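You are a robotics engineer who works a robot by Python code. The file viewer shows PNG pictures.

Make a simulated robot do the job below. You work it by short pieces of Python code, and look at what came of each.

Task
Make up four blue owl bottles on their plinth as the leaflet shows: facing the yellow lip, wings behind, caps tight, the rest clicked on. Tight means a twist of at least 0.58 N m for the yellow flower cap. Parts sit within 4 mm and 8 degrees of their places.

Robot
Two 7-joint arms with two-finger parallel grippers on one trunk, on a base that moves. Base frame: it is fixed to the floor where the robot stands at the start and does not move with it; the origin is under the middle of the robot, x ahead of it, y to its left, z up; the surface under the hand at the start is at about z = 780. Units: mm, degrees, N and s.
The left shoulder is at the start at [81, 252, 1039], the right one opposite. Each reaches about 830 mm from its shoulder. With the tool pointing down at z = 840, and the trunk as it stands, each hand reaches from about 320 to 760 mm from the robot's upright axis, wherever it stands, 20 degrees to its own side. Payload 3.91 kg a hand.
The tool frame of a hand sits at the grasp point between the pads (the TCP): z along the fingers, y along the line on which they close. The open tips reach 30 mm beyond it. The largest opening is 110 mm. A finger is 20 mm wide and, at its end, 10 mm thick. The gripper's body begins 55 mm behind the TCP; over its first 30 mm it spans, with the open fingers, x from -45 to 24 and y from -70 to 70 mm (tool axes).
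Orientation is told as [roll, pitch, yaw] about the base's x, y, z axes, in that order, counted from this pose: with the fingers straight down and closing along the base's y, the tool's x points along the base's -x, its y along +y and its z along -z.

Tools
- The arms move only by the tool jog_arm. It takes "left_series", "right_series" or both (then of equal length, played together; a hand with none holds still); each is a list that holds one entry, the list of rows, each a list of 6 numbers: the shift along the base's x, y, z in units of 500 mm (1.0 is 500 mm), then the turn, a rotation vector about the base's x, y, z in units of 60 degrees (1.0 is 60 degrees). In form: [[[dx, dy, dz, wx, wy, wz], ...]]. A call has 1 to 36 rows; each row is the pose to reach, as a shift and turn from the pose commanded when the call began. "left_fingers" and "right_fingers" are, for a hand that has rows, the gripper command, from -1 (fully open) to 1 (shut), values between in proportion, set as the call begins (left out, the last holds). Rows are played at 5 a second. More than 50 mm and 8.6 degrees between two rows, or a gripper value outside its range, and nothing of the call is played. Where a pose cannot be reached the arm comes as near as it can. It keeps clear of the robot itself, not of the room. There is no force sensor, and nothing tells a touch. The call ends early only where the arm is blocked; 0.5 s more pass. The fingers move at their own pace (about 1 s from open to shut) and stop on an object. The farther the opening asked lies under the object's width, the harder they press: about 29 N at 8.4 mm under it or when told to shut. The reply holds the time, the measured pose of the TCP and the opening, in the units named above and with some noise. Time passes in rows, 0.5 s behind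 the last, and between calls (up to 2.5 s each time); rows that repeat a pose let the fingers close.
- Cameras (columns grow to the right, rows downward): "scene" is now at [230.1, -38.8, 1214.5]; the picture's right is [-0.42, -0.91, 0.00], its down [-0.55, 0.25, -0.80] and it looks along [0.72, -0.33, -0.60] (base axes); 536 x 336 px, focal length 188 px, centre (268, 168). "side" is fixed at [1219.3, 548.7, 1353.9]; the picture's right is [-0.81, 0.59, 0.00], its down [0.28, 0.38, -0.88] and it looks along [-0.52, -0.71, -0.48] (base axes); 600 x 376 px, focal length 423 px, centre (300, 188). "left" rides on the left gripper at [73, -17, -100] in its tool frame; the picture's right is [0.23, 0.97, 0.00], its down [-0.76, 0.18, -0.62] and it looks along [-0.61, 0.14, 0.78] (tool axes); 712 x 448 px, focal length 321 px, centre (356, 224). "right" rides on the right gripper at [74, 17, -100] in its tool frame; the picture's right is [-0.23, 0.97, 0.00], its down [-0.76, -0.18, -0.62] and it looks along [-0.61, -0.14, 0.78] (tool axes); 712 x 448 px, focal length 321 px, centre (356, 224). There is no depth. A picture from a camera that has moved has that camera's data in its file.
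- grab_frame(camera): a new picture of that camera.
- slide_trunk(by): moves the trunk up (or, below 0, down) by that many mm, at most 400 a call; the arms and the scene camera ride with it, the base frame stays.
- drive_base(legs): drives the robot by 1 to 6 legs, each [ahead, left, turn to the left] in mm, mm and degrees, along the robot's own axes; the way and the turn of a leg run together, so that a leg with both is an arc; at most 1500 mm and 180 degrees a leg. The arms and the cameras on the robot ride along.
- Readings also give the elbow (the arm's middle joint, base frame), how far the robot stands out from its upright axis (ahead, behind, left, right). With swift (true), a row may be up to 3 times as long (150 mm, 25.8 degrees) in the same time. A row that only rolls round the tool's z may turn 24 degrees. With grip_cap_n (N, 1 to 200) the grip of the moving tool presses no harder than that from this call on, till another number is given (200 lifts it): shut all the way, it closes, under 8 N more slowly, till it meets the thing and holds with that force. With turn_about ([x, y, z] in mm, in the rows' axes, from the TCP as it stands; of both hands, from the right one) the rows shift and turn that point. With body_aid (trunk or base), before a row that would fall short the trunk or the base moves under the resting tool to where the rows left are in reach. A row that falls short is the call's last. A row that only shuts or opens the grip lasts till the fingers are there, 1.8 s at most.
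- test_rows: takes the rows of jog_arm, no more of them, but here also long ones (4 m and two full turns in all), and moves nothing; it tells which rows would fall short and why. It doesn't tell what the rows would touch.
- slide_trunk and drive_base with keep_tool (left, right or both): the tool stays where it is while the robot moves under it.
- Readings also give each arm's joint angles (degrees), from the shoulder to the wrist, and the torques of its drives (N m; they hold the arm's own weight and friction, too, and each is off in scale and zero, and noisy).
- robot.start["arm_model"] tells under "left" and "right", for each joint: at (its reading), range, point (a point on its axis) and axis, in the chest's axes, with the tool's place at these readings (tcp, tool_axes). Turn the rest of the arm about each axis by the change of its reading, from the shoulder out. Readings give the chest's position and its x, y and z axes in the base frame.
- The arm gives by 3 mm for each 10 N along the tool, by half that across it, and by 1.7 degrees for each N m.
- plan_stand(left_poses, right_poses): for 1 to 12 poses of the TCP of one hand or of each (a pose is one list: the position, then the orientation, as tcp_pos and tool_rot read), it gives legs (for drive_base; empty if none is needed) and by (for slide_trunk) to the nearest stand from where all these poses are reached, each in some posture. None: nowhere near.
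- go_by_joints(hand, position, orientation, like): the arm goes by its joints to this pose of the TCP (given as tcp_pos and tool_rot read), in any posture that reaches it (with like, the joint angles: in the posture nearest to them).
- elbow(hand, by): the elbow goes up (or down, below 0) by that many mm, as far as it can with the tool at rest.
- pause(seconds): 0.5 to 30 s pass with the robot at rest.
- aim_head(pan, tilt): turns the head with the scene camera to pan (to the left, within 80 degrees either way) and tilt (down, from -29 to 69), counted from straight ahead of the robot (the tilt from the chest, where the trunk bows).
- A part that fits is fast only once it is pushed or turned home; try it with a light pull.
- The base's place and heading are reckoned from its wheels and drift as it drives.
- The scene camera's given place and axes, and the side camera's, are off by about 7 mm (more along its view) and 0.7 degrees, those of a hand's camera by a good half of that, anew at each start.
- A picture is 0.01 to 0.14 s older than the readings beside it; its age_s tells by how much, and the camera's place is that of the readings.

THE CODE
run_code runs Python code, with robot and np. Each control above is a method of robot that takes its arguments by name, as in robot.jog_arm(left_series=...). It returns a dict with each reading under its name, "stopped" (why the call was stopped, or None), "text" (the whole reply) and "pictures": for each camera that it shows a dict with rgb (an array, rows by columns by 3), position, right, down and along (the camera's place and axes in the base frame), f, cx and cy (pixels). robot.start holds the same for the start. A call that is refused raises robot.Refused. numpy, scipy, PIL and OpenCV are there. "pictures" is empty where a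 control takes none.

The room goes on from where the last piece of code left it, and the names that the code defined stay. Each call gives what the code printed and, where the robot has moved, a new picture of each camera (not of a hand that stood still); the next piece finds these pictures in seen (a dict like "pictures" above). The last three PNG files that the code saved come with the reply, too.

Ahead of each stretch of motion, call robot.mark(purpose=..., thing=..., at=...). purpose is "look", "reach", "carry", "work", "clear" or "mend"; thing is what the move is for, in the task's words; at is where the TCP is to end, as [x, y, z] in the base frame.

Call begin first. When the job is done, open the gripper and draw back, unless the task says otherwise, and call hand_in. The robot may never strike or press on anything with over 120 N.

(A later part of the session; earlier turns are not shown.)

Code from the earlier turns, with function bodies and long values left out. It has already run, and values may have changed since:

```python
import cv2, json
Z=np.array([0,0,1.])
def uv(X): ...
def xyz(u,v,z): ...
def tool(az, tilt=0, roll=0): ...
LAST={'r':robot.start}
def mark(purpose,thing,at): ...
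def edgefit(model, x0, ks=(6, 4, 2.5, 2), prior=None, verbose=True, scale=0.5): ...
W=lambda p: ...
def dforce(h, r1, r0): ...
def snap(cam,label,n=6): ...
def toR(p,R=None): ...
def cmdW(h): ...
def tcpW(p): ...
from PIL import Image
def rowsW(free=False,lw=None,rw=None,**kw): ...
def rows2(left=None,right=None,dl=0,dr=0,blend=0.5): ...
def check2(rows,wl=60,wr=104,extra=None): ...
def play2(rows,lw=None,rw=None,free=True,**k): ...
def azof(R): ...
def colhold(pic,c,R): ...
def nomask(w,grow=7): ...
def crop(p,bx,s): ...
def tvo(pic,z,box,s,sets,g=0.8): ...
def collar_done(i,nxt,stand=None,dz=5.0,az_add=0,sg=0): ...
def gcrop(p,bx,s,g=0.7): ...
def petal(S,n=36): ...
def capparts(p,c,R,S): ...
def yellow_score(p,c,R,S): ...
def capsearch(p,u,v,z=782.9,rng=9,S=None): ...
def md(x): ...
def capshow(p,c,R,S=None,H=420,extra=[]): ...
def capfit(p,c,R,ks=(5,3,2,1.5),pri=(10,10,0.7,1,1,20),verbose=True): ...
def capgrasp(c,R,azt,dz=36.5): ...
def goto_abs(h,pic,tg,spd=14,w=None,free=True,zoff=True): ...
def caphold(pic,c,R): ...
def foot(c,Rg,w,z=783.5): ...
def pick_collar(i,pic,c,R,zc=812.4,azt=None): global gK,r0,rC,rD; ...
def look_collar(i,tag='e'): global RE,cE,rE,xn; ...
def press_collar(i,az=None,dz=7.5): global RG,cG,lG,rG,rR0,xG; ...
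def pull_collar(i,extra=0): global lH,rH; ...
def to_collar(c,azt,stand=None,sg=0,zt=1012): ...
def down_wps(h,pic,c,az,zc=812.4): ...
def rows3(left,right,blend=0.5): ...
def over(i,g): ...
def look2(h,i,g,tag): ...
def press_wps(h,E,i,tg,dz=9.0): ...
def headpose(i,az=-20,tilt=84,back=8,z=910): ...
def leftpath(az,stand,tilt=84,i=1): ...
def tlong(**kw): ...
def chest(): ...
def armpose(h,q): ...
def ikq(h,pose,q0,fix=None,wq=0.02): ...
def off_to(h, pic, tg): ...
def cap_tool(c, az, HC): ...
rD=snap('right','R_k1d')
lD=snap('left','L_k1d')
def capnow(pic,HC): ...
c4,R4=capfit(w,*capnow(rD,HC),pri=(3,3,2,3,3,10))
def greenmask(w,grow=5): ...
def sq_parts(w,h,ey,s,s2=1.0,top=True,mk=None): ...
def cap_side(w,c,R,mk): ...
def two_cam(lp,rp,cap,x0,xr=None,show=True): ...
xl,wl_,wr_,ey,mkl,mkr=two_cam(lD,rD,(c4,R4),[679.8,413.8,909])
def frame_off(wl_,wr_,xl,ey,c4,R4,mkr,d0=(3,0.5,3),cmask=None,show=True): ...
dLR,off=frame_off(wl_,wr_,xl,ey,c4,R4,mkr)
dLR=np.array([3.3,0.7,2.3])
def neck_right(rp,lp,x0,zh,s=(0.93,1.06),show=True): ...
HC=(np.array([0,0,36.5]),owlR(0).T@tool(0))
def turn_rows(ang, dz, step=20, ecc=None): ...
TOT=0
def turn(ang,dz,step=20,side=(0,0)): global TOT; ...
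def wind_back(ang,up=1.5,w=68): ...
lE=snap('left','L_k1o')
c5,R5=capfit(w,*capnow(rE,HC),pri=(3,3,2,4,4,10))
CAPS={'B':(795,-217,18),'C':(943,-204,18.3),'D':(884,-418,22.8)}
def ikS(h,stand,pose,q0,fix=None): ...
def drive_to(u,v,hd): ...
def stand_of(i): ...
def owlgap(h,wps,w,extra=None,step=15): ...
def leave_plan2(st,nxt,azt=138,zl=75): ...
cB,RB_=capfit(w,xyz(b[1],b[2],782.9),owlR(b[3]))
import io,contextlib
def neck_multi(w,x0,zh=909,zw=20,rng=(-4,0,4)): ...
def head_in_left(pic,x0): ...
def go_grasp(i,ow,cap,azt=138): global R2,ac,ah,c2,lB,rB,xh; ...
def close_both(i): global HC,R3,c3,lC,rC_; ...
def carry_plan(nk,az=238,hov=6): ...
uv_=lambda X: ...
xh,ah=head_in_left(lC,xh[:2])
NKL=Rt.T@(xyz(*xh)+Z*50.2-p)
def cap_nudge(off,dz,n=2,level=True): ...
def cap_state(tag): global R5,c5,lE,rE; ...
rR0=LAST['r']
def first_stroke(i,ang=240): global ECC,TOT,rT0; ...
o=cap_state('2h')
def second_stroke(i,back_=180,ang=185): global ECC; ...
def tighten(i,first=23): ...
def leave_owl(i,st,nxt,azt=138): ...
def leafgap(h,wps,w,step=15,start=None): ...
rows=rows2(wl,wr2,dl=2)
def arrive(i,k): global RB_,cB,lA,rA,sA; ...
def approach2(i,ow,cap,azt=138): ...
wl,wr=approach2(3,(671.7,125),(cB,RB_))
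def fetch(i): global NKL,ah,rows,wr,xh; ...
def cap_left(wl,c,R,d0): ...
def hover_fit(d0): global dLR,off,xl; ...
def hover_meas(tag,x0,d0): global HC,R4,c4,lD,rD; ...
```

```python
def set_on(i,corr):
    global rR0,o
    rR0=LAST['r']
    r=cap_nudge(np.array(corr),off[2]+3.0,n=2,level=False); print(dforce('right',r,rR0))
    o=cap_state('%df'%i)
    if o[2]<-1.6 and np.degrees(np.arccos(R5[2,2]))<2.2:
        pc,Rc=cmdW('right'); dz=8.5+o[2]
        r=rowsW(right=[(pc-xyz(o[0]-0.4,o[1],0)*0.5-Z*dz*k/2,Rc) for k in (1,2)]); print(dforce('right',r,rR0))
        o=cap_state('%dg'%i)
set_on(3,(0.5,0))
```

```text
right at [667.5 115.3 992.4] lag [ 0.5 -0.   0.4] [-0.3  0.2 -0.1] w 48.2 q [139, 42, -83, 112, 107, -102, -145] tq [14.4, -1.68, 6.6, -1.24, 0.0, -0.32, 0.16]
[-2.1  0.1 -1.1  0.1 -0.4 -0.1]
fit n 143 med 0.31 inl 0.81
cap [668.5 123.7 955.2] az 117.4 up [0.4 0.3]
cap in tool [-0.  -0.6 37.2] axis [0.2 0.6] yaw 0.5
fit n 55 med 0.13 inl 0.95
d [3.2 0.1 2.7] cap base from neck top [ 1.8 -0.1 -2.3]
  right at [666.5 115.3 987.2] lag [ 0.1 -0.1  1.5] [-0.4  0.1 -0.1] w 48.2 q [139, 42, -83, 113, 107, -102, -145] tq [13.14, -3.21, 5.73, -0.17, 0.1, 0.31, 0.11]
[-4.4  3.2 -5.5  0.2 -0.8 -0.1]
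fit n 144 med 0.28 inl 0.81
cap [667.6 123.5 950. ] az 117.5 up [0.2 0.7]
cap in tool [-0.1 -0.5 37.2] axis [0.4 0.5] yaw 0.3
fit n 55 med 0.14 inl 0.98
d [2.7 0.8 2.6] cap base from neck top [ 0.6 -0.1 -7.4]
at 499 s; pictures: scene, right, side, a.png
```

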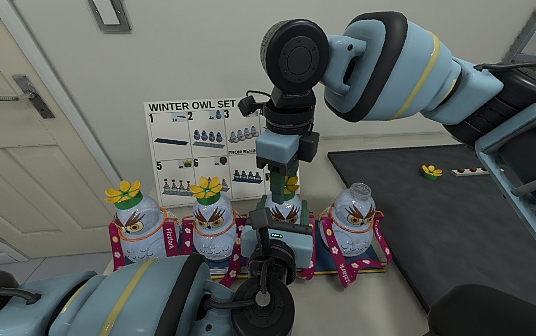

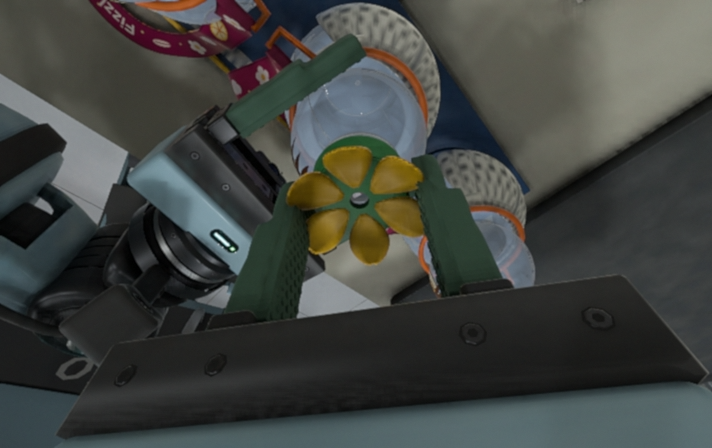

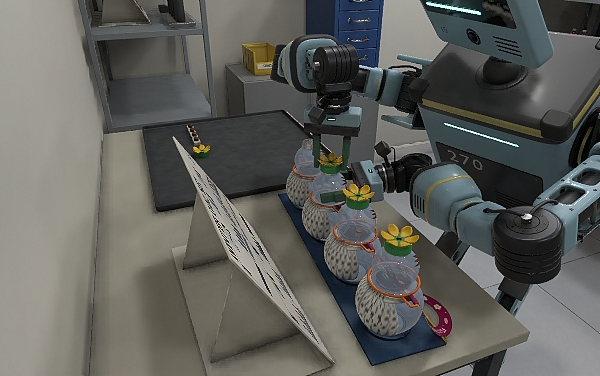

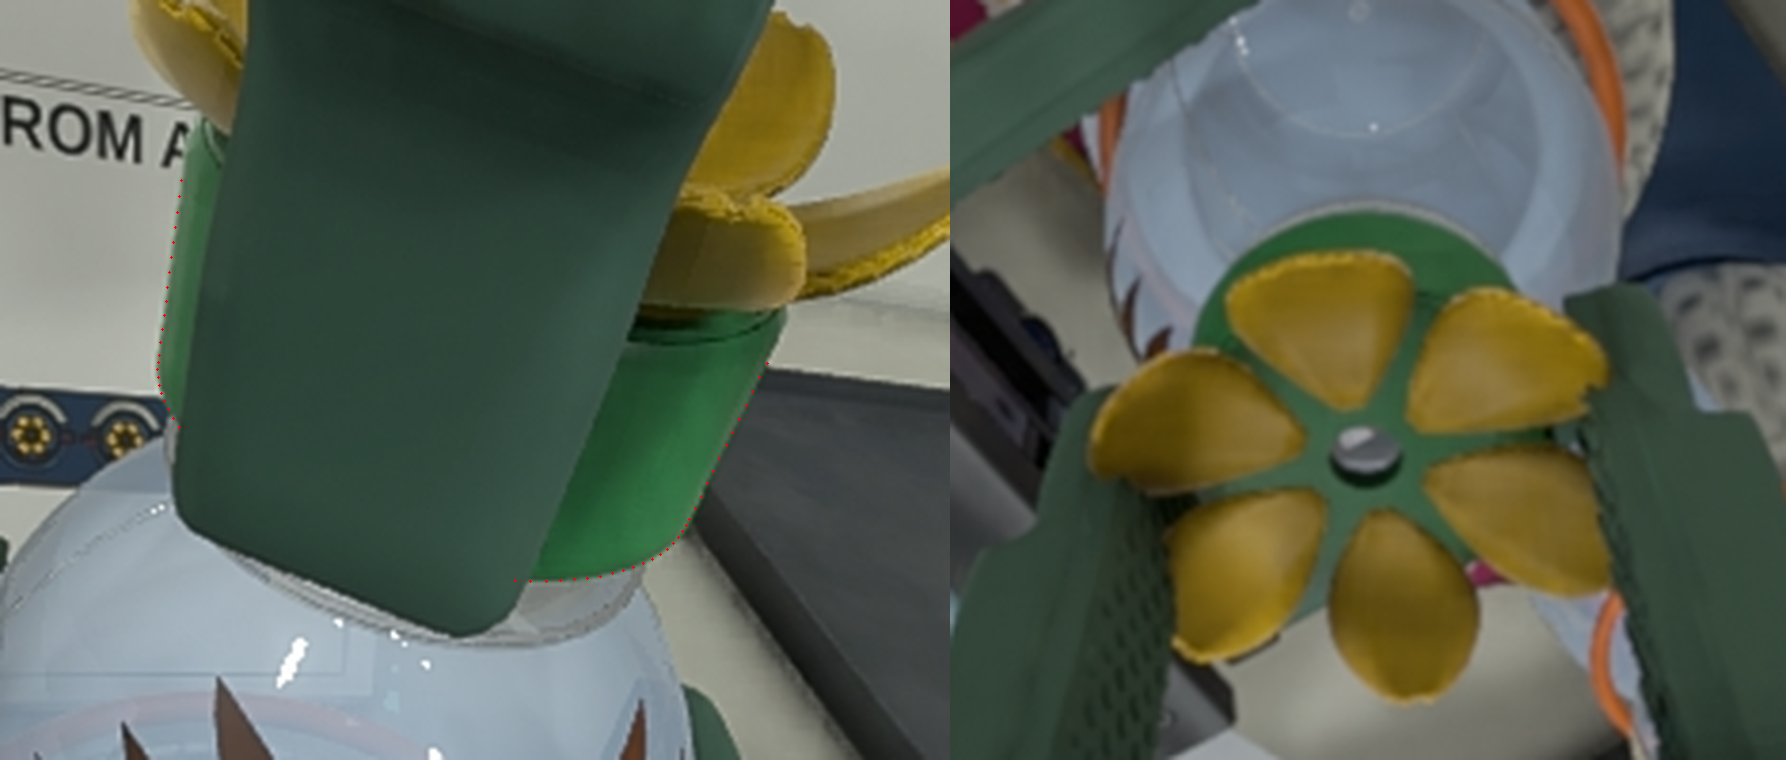

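```python
def tighten(i):
    t=LAST['r']['right_joint torques'][6]; n=0; r=LAST['r']
    while t<0.84 and n<5:
        a=453-TOT if (n==0 and t<0.4 and TOT<450) else (3 if t>0.6 else 6)
        r=turn(float(a),0.1,step=10); n+=1; t=r['right_joint torques'][6]
    a=snap('left','L_k%dz'%i); b=snap('right','R_k%dz'%i)
    Image.fromarray(np.hstack([gcrop(p,(240,60,480,310),3.5,0.9) for p in (lE,a)])).save('/tmp/a.png'); return r
r=first_stroke(3); o=cap_state('3h')
if -10.8<o[2]<-9.2:
    r=second_stroke(3,ang=190)
    if r: r=tighten(3)
```

```text
right at [668.7 116.2 984.7] lag [ 1.4 -1.6  1.3] [-0.3 -0.4 -0.3] w 48.2 q [152, 42, -101, 114, 112, -90, 92] tq [12.99, -4.14, 6.41, -1.05, 0.58, 1.08, 0.13]
  left at [662.9 117.6 910.5] lag [-0.5 -0.1  0.2] [-0.1 -0.1  0.1] w 68.7 q [110, 0, -99, 114, -9, -80, -89] tq [13.43, -4.14, 8.17, 2.83, -0.93, 0.09, -0.06]
tq7 0.13 R [-2.3  8.5 -4.6 -0.1  0.  -0.1] L [-0.9 -2.7  2.   0.2  0.3  0.4]
fit n 141 med 0.4 inl 0.72
cap [671.1 123.4 945.6] az 236.7 up [0.7 1.5]
cap in tool [-0.6 -0.9 39.1] axis [-1.6  1.1] yaw 0.9
fit n 64 med 0.28 inl 0.94
d [-0.6  0.7  4. ] cap base from neck top [  1.1  -0.8 -10.7]
  right at [665.9 115.5 983.9] lag [ 0.9 -0.4 -0.7] [0.1 0.4 0.2] w 68.0 q [138, 43, -83, 114, 107, -101, -85] tq [13.72, -2.6, 6.96, -1.44, -0.08, -0.33, 0.06]
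fit n 169 med 0.3 inl 0.88
cap [667.6 124.6 947.6] az 57.2 up [ 0.5 -0.3]
cap in tool [ 0.3 -0.8 36.3] axis [0.6 0.3] yaw 0.9
fit n 62 med 0.16 inl 0.94
d [ 2.6 -0.6  2.3] cap base from neck top [ 0.1  0.3 -9.8]
cap [ 0.3 -0.8 36.3]
  right at [664.7 116.4 984.1] lag [-0.7  0.4 -0.5] [ 0.2  0.3 -0.1] w 48.3 q [138, 43, -83, 114, 107, -101, -84] tq [14.55, -2.4, 6.45, -1.55, 0.01, -0.53, 0.07]
  right at [668.4 116.3 982.4] lag [ 1.  -1.5  0.2] [-0.7 -0.1 -0.1] w 48.3 q [152, 42, -100, 113, 112, -91, 102] tq [14.58, -4.15, 6.62, -1.8, 0.4, 0.76, 0.27]
total 430 tq7 0.27 R [-1.1  8.9 -1.4 -0.5  0.1 -0.2] L [ 1.8 -2.4  0.6  0.   0.2  0.1] w 68.7 48.3
  right at [667.2 116.4 981.9] lag [-0.5 -0.9 -0.2] [-0.4  0.   0.8] w 48.0 q [151, 42, -100, 114, 112, -91, 124] tq [13.52, -3.97, 7.2, -2.88, 0.21, 0.64, 0.81]
total 453.0 tq7 0.81 R [ 0.7 10.8 -0.7 -0.9  0.3 -0.8] L [ 0.3 -0.9  0.4  0.   0.2  0.3] w 68.8 48.0
  right at [668.3 116.5 982. ] lag [ 0.6 -0.8  0.1] [-0.5  0.2  1.8] w 47.8 q [151, 42, -100, 114, 112, -91, 126] tq [14.3, -2.74, 6.26, -3.54, 0.21, 1.24, 1.44]
total 456.0 tq7 1.44 R [ 1.   9.6 -2.1 -0.1  0.3 -1.4] L [-0.4 -2.   1.6  0.2  0.4  0.8] w 69.3 47.8
at 511 s; pictures: scene, right, left, side, a.png
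```

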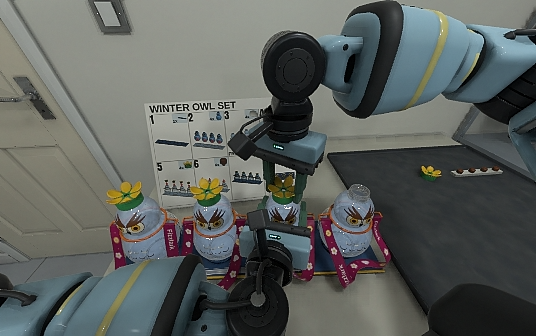

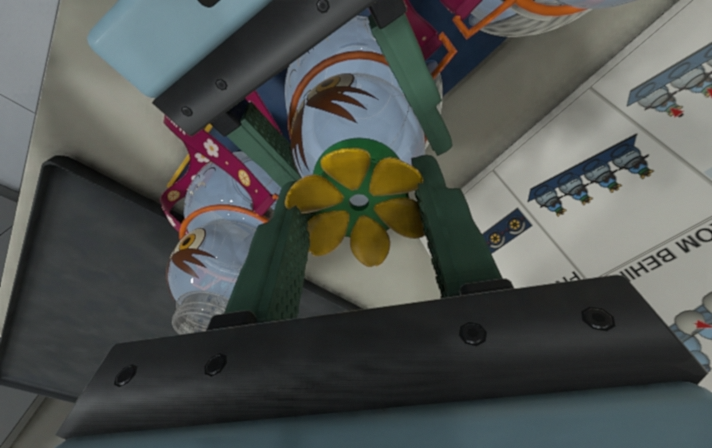

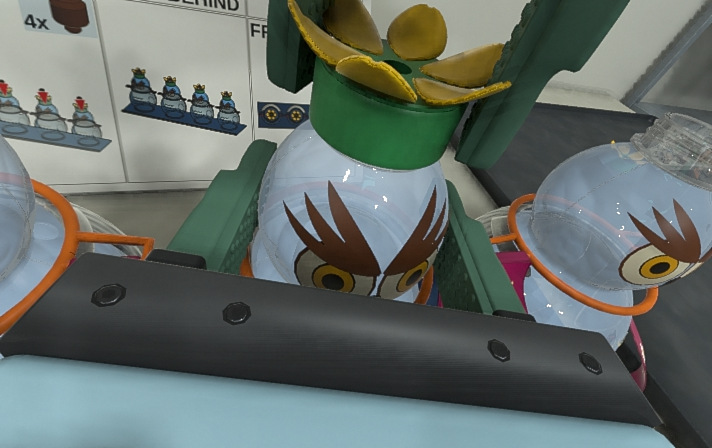

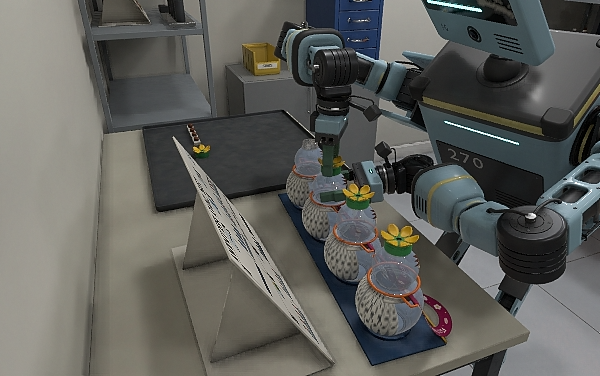

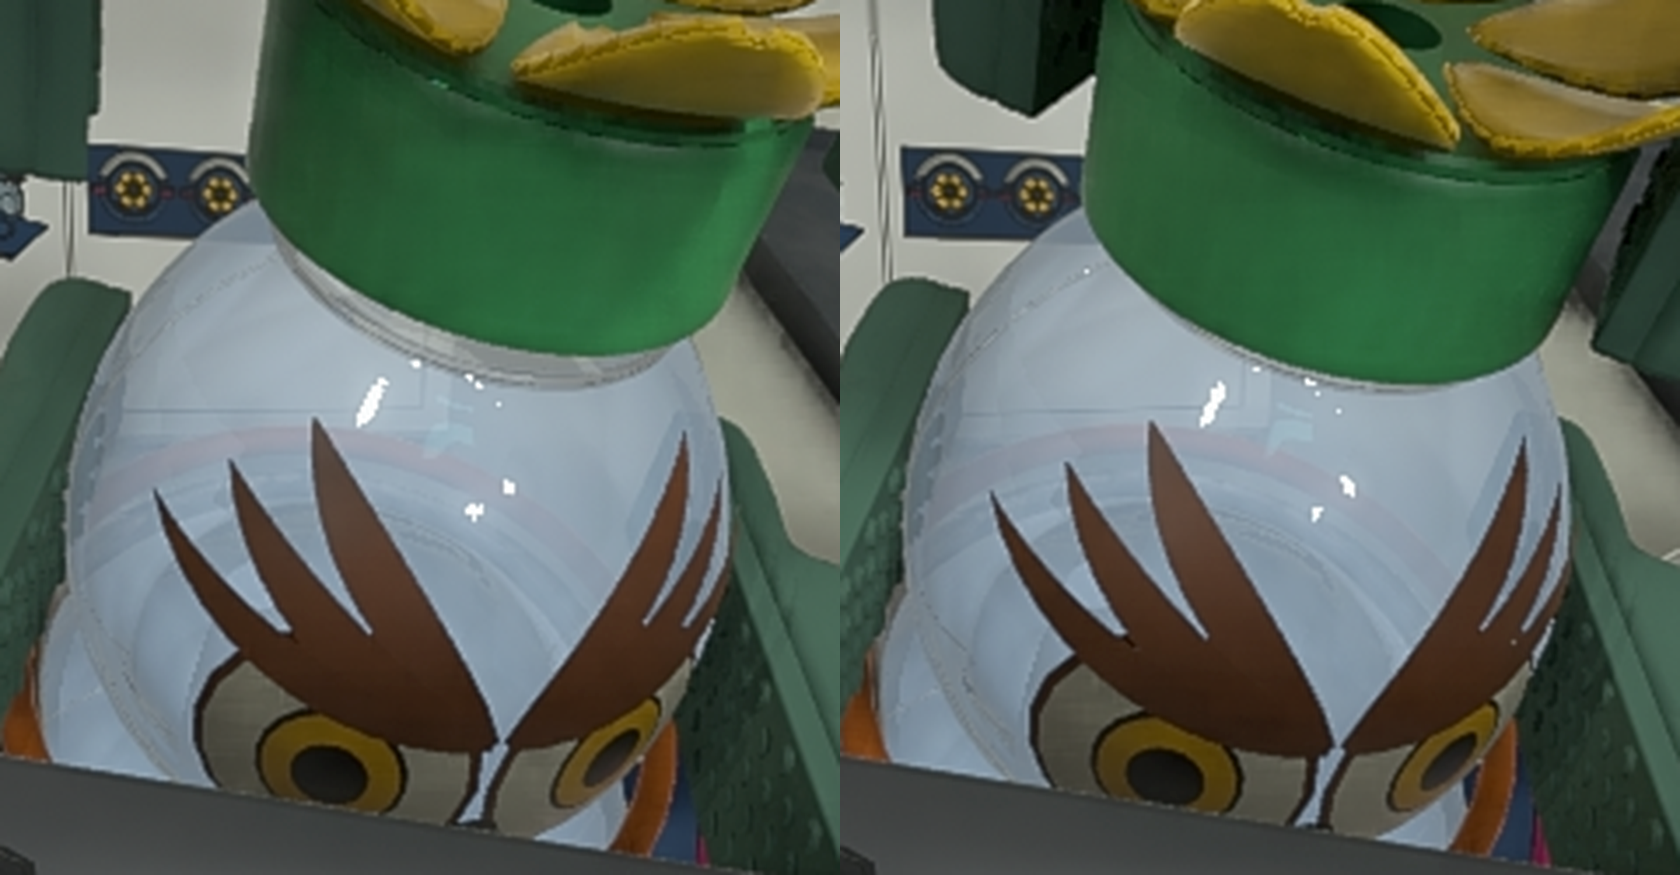

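```python
st=stand_of(4); rows,wr=leave_owl(3,st,CAPS['D'],azt=130); leafgap('right',wr,68); print(uv(wr[-1][0]),azof(wr[-1][1])-180,azof(cmdW('right')[1])-180)
```

```text
right at [ 665.8  117.4 1006.8] lag [-1.9  0.2 -0.2] [ 0.1  0.1 -0.3] w 67.8 q [153, 42, -98, 112, 114, -93, 128] tq [13.76, -3.74, 6.52, -2.88, 0.0, -0.54, 0.02]
28 rows; hand-hand [48, 60, 68, 67, 55, 41, 36, 51, 67, 81, 97, 114, 132, 151, 170, 189, 205, 222, 240, 256, 271, 288, 308, 324, 337, 345, 351, 353]
right hand would fall short: row 14, 15, 16, 17, 18, 19, 20, 21, 22, 23, 24, 25, 26, 27, 28 (row 14: joint 1, 7 at its end (1 is at the shoulder); short by 15.0 mm and 6.0 degrees; another posture of the arm reaches the last pose; with body_aid the robot looks for a place from which the rows are in reach)
right to owls [3, 4, 11, 22, 26, 29, 34, 42, 50, 53, 52, 51, 51, 50, 51, 53, 57, 63, 71, 80, 90, 102, 115, 128, 142, 157, 169, 172, 177, 184, 193, 205, 217, 225, 224, 224, 224]
leaflet [201, 202, 206, 209, 206, 200, 195, 190, 186, 181, 176, 171, 165, 161, 160, 162, 166, 166, 161, 160, 164, 169, 173, 182, 194, 200, 203, 202, 202, 206, 213, 221, 225, 230, 233, 236, 238]
[ 887.7 -266.3  894.5] 143.11050542061713 -38.079798704542014
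at 512 s; pictures: scene, right, side
```

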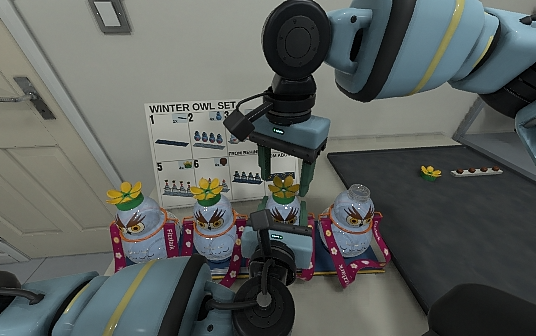

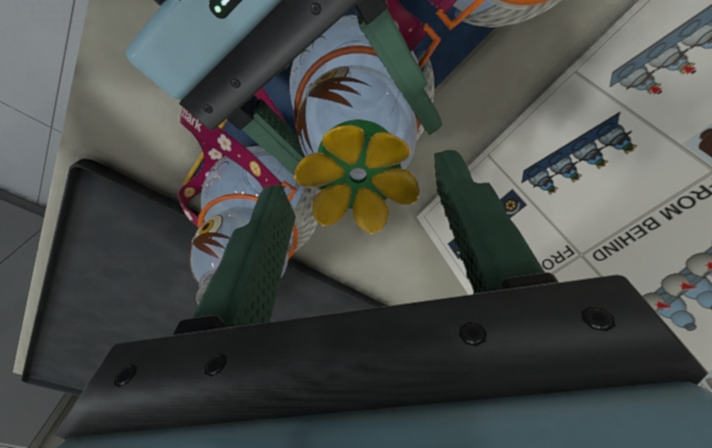

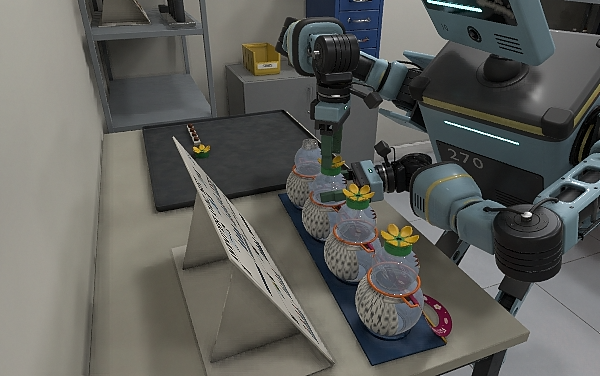

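```python
wl,wr=leave_plan2(st,CAPS['D'],azt=83); rows=rows2(wl,wr,dl=2); check2(rows,92,68); owlgap('right',wr,68)
if 'every row' in robot.test_rows(**rows)['text']:
    mark('reach','yellow flower cap for owl bottle 4',toR(wr[-1][0]))
    r=play2(rows,lw=92)
    lF=snap('left','L_k3p')
    mark('reach','yellow flower cap for owl bottle 4',toR(xyz(884,-418,894)))
    x=arrive(4,'D')
```

```text
21 rows; hand-hand [48, 60, 75, 74, 72, 66, 77, 98, 119, 143, 166, 194, 222, 245, 263, 284, 309, 332, 338, 341, 342]
every row is in reach
right to owls [3, 4, 11, 22, 27, 31, 35, 43, 53, 58, 68, 71, 73, 78, 87, 101, 118, 137, 156, 167, 170, 178, 190, 202, 206, 205, 206, 206]
  left at [ 627.5  127.9 1010.5] lag [ 0.3 -0.2 -0. ] [0.3 0.  0. ] w 91.9 q [118, 1, -87, 125, 6, -90, -96] tq [12.91, -1.18, 7.96, 0.98, -0.93, -0.01, 0.09]
  right at [ 881.9 -277.   894.2] lag [ 1.7  1.1 -0.3] [ 0.1  0.3 -0.2] w 67.8 q [135, 69, -98, 62, 93, -94, -70] tq [13.08, -4.51, 5.91, 0.79, 0.09, -0.28, 0.11]
base (array([177.3, -11.1]), np.float64(19.81050542061713)) stopped None
   S_k4a pts 78 0.16 edges 18 1.32 shift [-0.4 -0.9  1.2] [-0.04, -0.06, -0.06]
   L_k4a pts 42 0.3 edges 0  shift [ 0.3  0.9 -0.6] [-0.01, 0.08, 0.03]
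epoch 16 [4.42, 4.84, 0.77] base (array([175.7, -11.5]), np.float64(19.66625775503834))
fit n 246 med 0.21 inl 0.95
cap [ 878.7 -417.3  782.8] az 22.4 up [ 0.3 -0. ]
[(95, [663.0, -20.7, 909.0]), (93, [663.0, -20.7, 909.0]), (87, [660.9, -20.6, 909.0])]
at 519 s; pictures: scene, right, left, side, b.png, a.png
```

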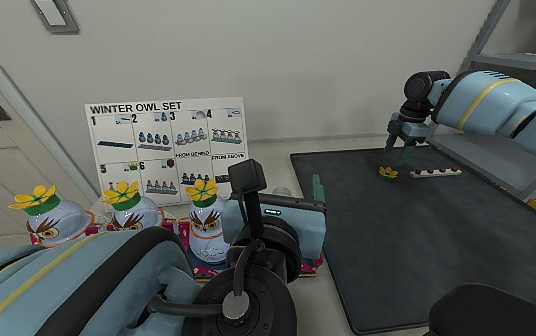

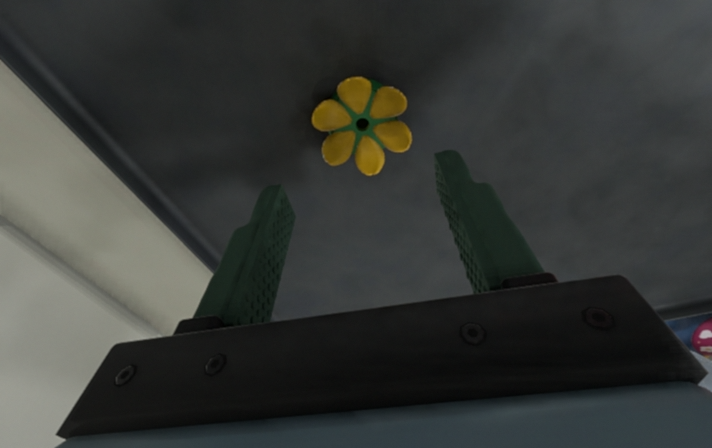

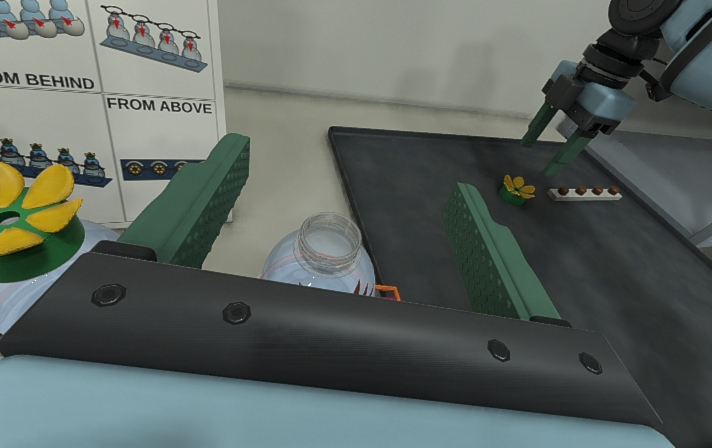

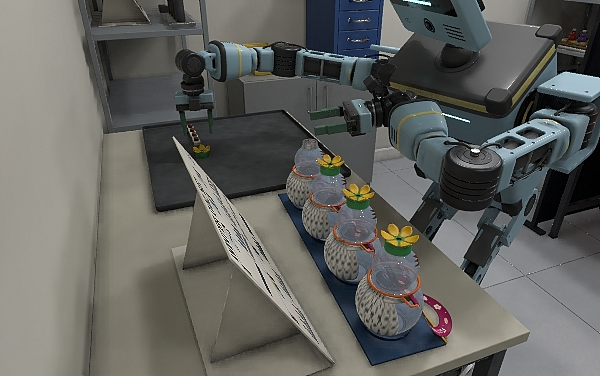

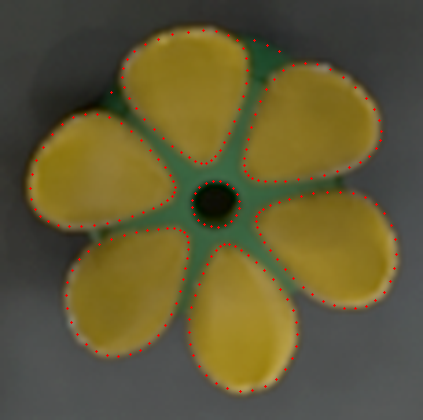

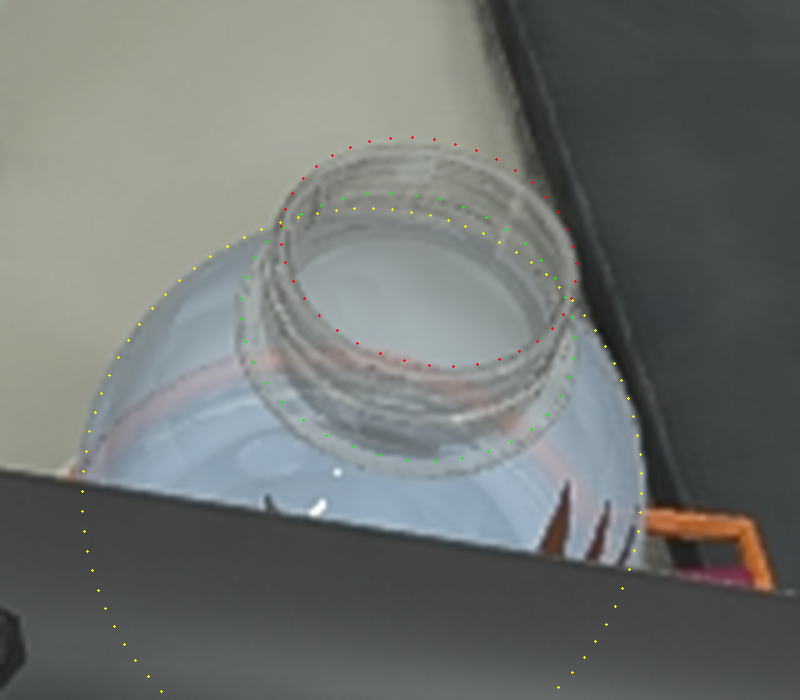

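```python
wl,wr=approach2(4,(660.7,-20.5),(cB,RB_),83); check2(rows3(wl,wr),92,68)
go_grasp(4,(660.7,-20.5),(cB,RB_),83)
```

```text
9 rows; hand-hand [340, 337, 333, 330, 328, 326, 325, 324, 323]
every row is in reach
  left at [652.4 -25.7 909.5] lag [ 0.3 -0.4 -0.5] [ 0.1 -0.  -0.1] w 91.9 q [109, 0, -98, 116, -9, -82, -90] tq [12.74, -2.71, 7.62, 2.26, -0.99, -0.06, 0.08]
  right at [ 872.4 -428.6  820.5] lag [ 1.  -1.8  1.2] [ 0.1  0.2 -0.1] w 69.0 q [126, 70, -98, 64, 94, -84, -70] tq [12.68, -1.25, 6.43, 0.72, 0.05, -0.41, 0.1]
fit n 185 med 0.32 inl 0.82
cap [ 879.4 -418.2  782.5] az 22.5 up [-0.1  0.1]
cap in tool [-0.4  0.  37.8] axis [-0.1  0.3] yaw -0.1
[(125, [658.8, -18.8, 909.6]), (125, [658.8, -18.8, 909.6]), (125, [658.8, -18.8, 909.6])]
head [658.8 -18.8 909.6] in left tool [ 0.6 -1.4  4.3]
at 521 s; pictures: scene, right, left, side, a.png
```

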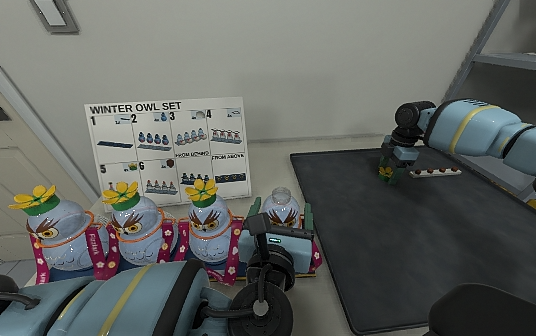

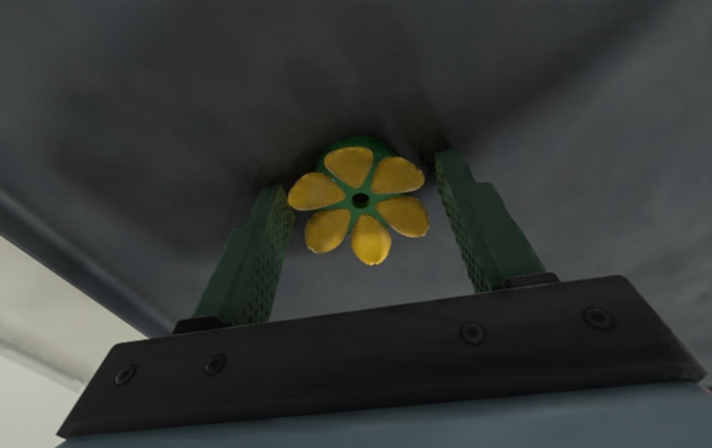

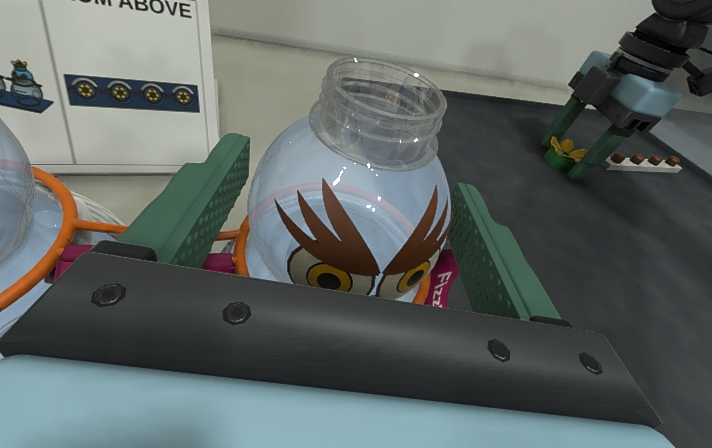

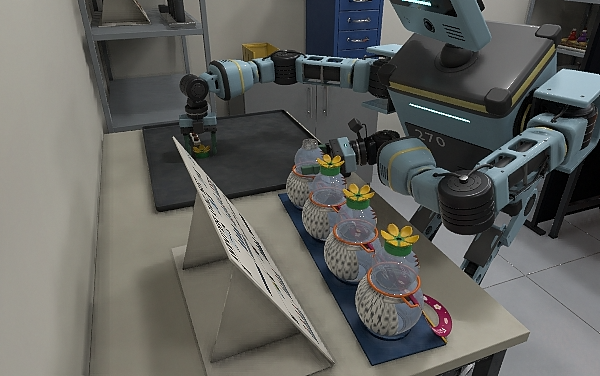

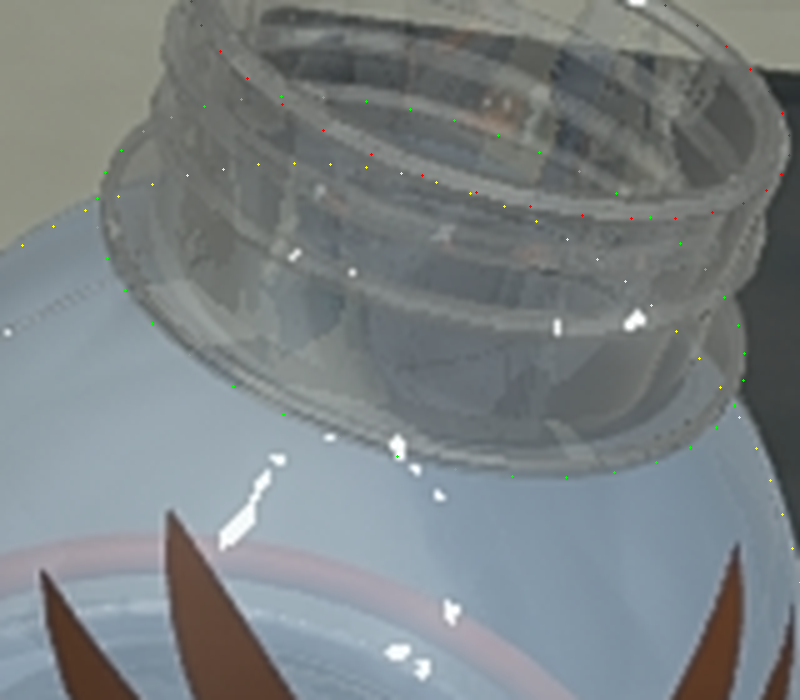

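```python
def carry_plan(nk,az=238,hov=6):
    pR_,RR_=cmdW('right'); tp,tR=cap_tool(nk+Z*hov,az,HC); a0=azof(RR_)-180
    a0=a0%360; P=lambda f,z:np.r_[(pR_+(tp-pR_)*f)[:2],z]; A=lambda f:tool(a0+(az-a0)*f)
    return [(pR_+Z*40,RR_,20),(P(0.15,940),A(0.2)),(P(0.45,1020),A(0.48)),(P(0.82,1042),A(0.82)),(tp+Z*28,A(0.98)),(tp,tR,12)]
fetch(4)
```

```text
left at [653.4 -25.  910.4] lag [ 0.9 -0.6  0.3] [0.  0.1 0. ] w 72.9 q [109, 1, -98, 116, -8, -82, -90] tq [12.87, -3.06, 8.47, 2.19, -1.05, -0.16, -0.03]
  right at [ 873.  -428.1  818.3] lag [ 1.5 -0.8 -0.2] [ 0.1  0.1 -0.1] w 47.4 q [125, 70, -98, 63, 94, -84, -70] tq [12.88, -1.29, 5.93, 0.46, 0.08, -0.36, 0.09]
fit n 150 med 0.27 inl 0.87
cap [ 880.6 -418.2  782.9] az 21.7 up [-0.4  0.5]
cap in tool [-0.3 -0.4 35.4] axis [-0.5  0.7] yaw 0.6
[(117, [660.5, -20.0, 909.7]), (109, [660.6, -20.0, 909.7]), (91, [666.1, -21.3, 907.2])]
head [660.5 -20.  909.7] in left tool [0.1 0.2 5.5]
27 rows; hand-hand [332, 335, 337, 333, 324, 312, 301, 287, 269, 252, 234, 211, 190, 169, 148, 129, 114, 102, 96, 94, 90, 68, 48, 38, 37, 36, 34]
every row is in reach
right to owls [317, 317, 320, 324, 324, 320, 313, 304, 297, 291, 283, 268, 252, 236, 222, 208, 196, 183, 169, 155, 138, 120, 104, 88, 74, 62, 53, 44, 37, 33, 30, 25, 16, 8, 1, 0]
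leaflet [407, 407, 409, 410, 409, 400, 386, 374, 363, 355, 345, 328, 314, 302, 292, 285, 281, 273, 265, 259, 255, 254, 251, 249, 241, 237, 235, 233, 230, 232, 237, 238, 234, 230, 226, 225]
at 522 s; pictures: scene, right, left, side, a.png
```

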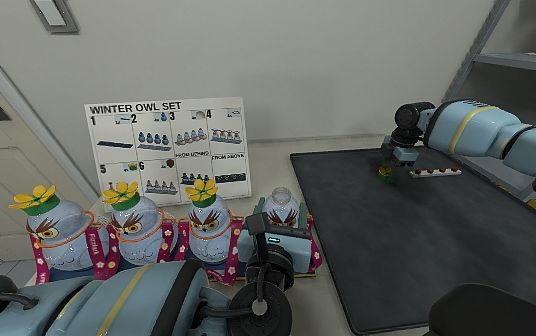

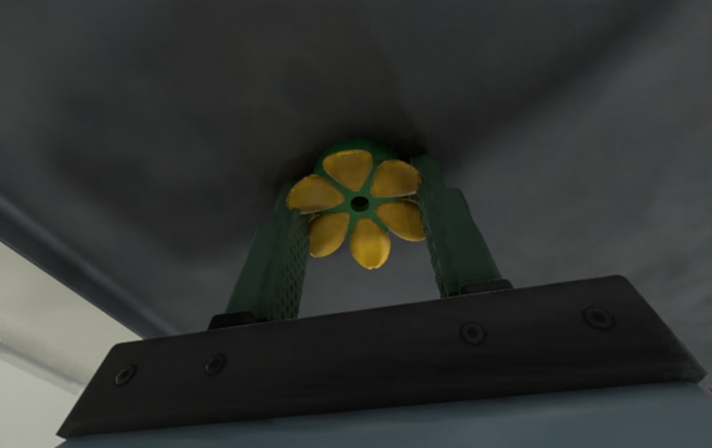

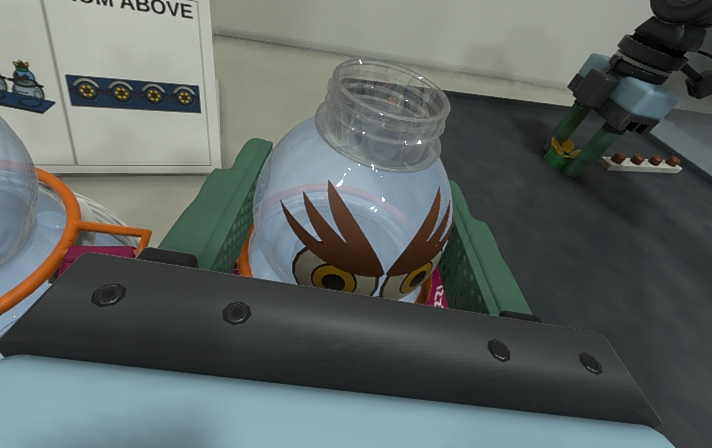

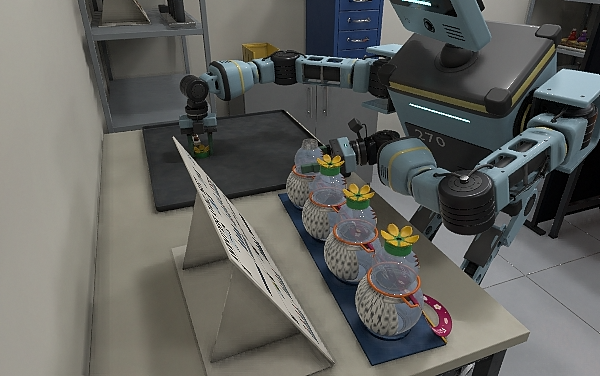

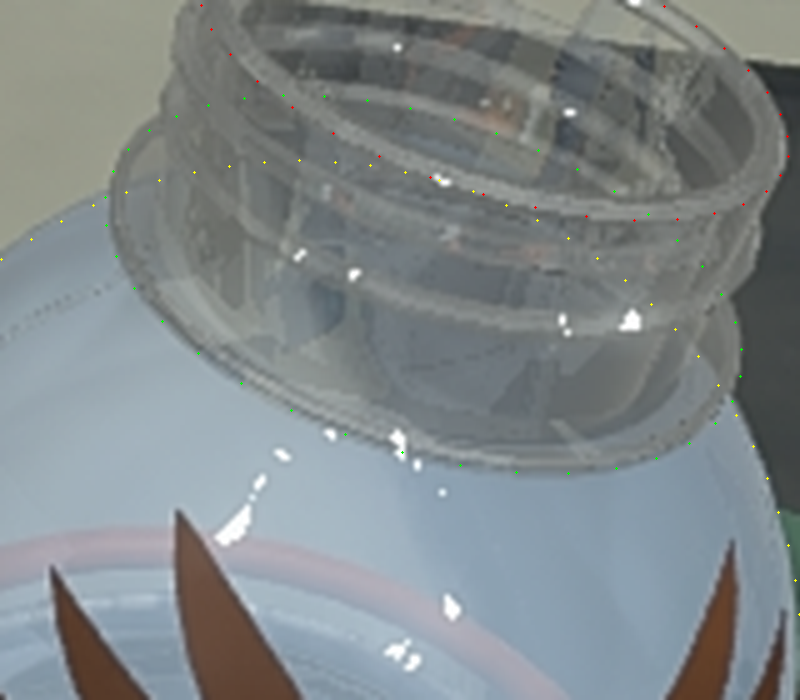

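```python
mark('carry','yellow flower cap to owl bottle 4',toR(wr[-1][0]))
r=play2(rows)
hover_meas('4d',xh,(1.8,0.5,2.6))
```

```text
right at [657.9 -29.3 999.1] lag [ 0.8 -2.3  0.4] [0.2 0.2 0.1] w 47.4 q [141, 42, -83, 113, 109, -102, -145] tq [14.43, -1.56, 6.78, -1.48, 0.02, -0.33, 0.03]
fit n 141 med 0.26 inl 0.88
cap [658.9 -22.8 963.5] az 177.8 up [0.5 0.6]
cap in tool [-0.7 -0.6 35.5] axis [0.4 0.5] yaw 0.3
[(48, [3.4, -0.0, 2.3]), (48, [3.4, -0.0, 2.3])]
fit n 119 med 0.46 inl 0.68
left frame - right frame [3.05, 0.17, 2.49]
cap base from neck top [ 1.6 -2.6  6. ]
at 528 s; pictures: scene, right, side, a.png
```

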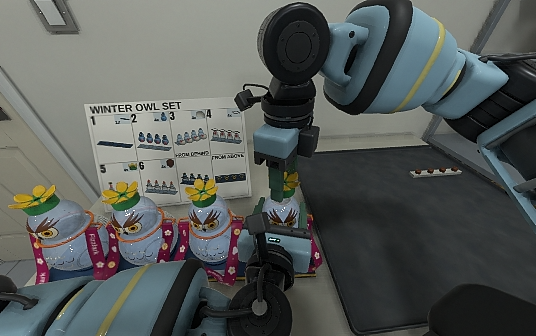

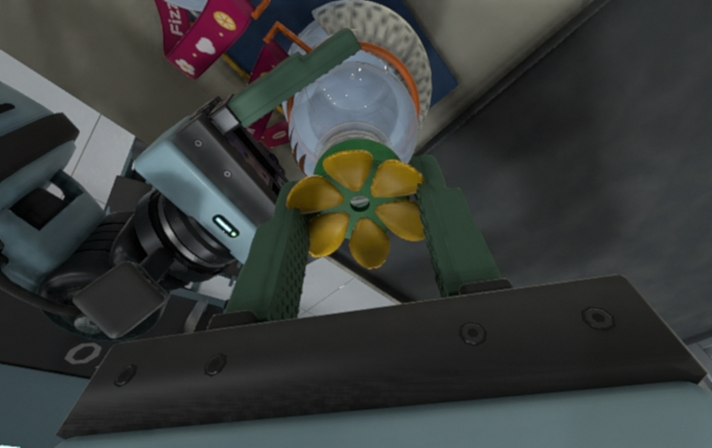

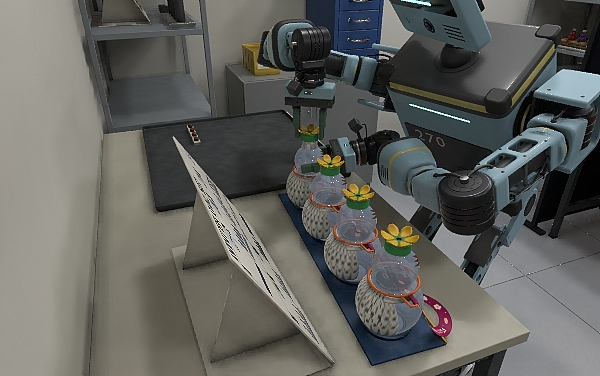

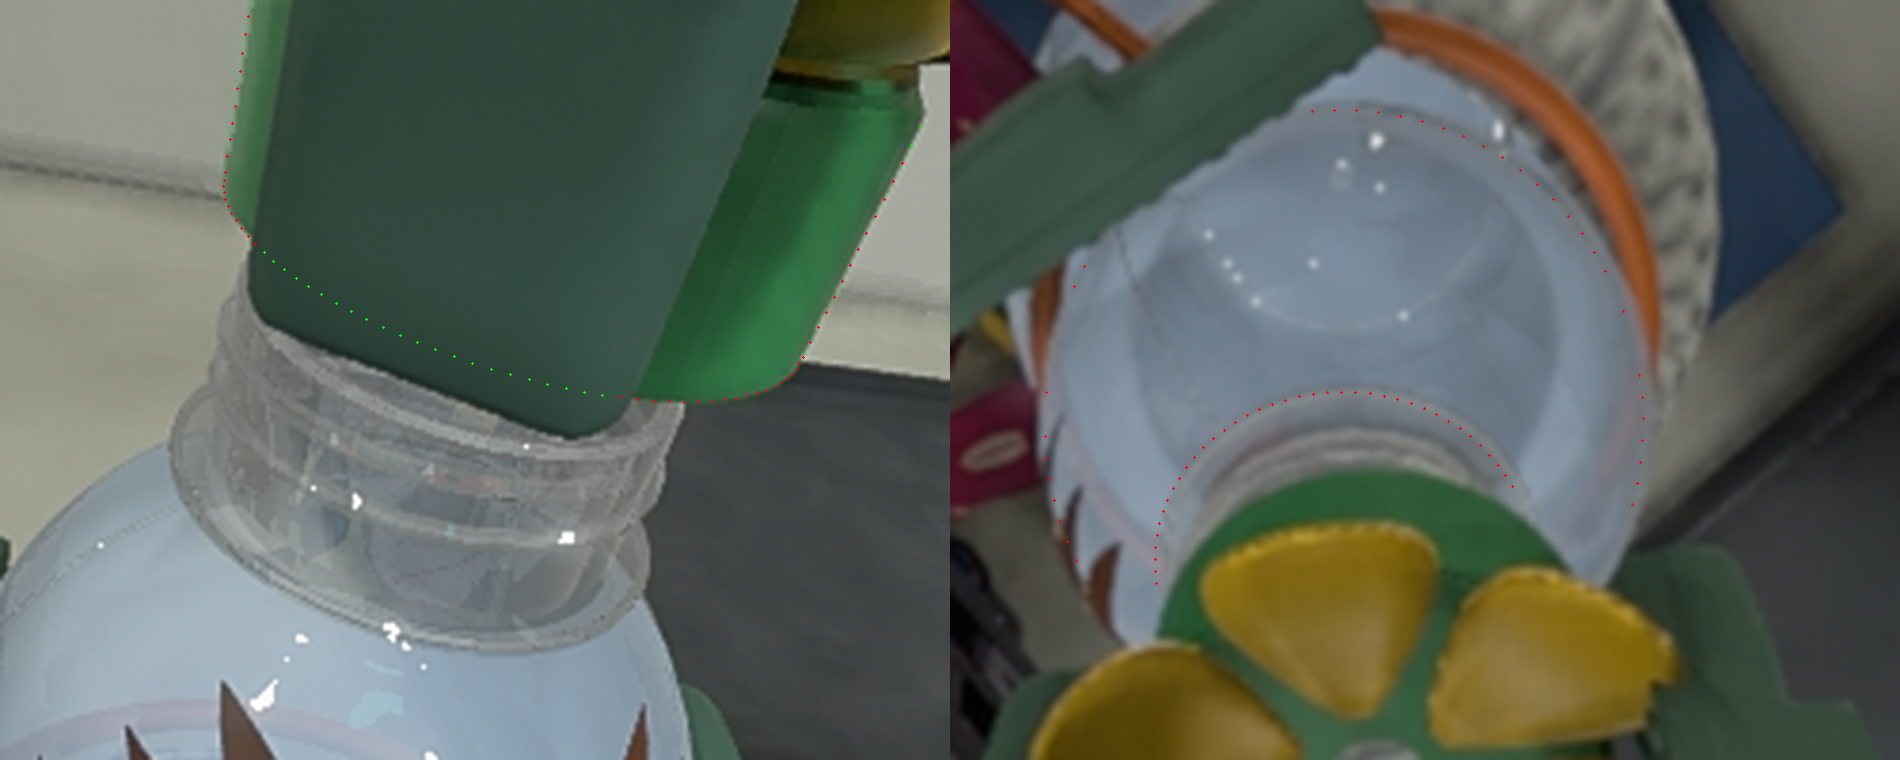

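```python
mark('carry','yellow flower cap: set on the neck of owl bottle 4',toR(cmdW('right')[0]-Z*13))
r=cap_nudge(np.array([0.8,-2.0]),off[2]-2.3)
hover_meas('4e',xh,dLR)
```

```text
right at [656.7 -27.2 995.7] lag [ 0.3 -1.   0.5] [-0.   0.   0.1] w 47.4 q [140, 42, -83, 114, 108, -101, -144] tq [14.05, -2.54, 6.14, -1.71, 0.04, -0.31, 0.08]
fit n 142 med 0.22 inl 0.89
cap [658.1 -21.  960.2] az 177.8 up [0.1 0.4]
cap in tool [-0.7 -0.6 35.5] axis [0.7 0.5] yaw 0.2
[(45, [3.5, -0.1, 1.5]), (45, [3.5, -0.1, 1.5])]
fit n 116 med 0.38 inl 0.7
left frame - right frame [3.29, 0.02, 1.65]
cap base from neck top [ 1.  -0.9  1.9]
at 528 s; pictures: scene, right, side, a.png
```

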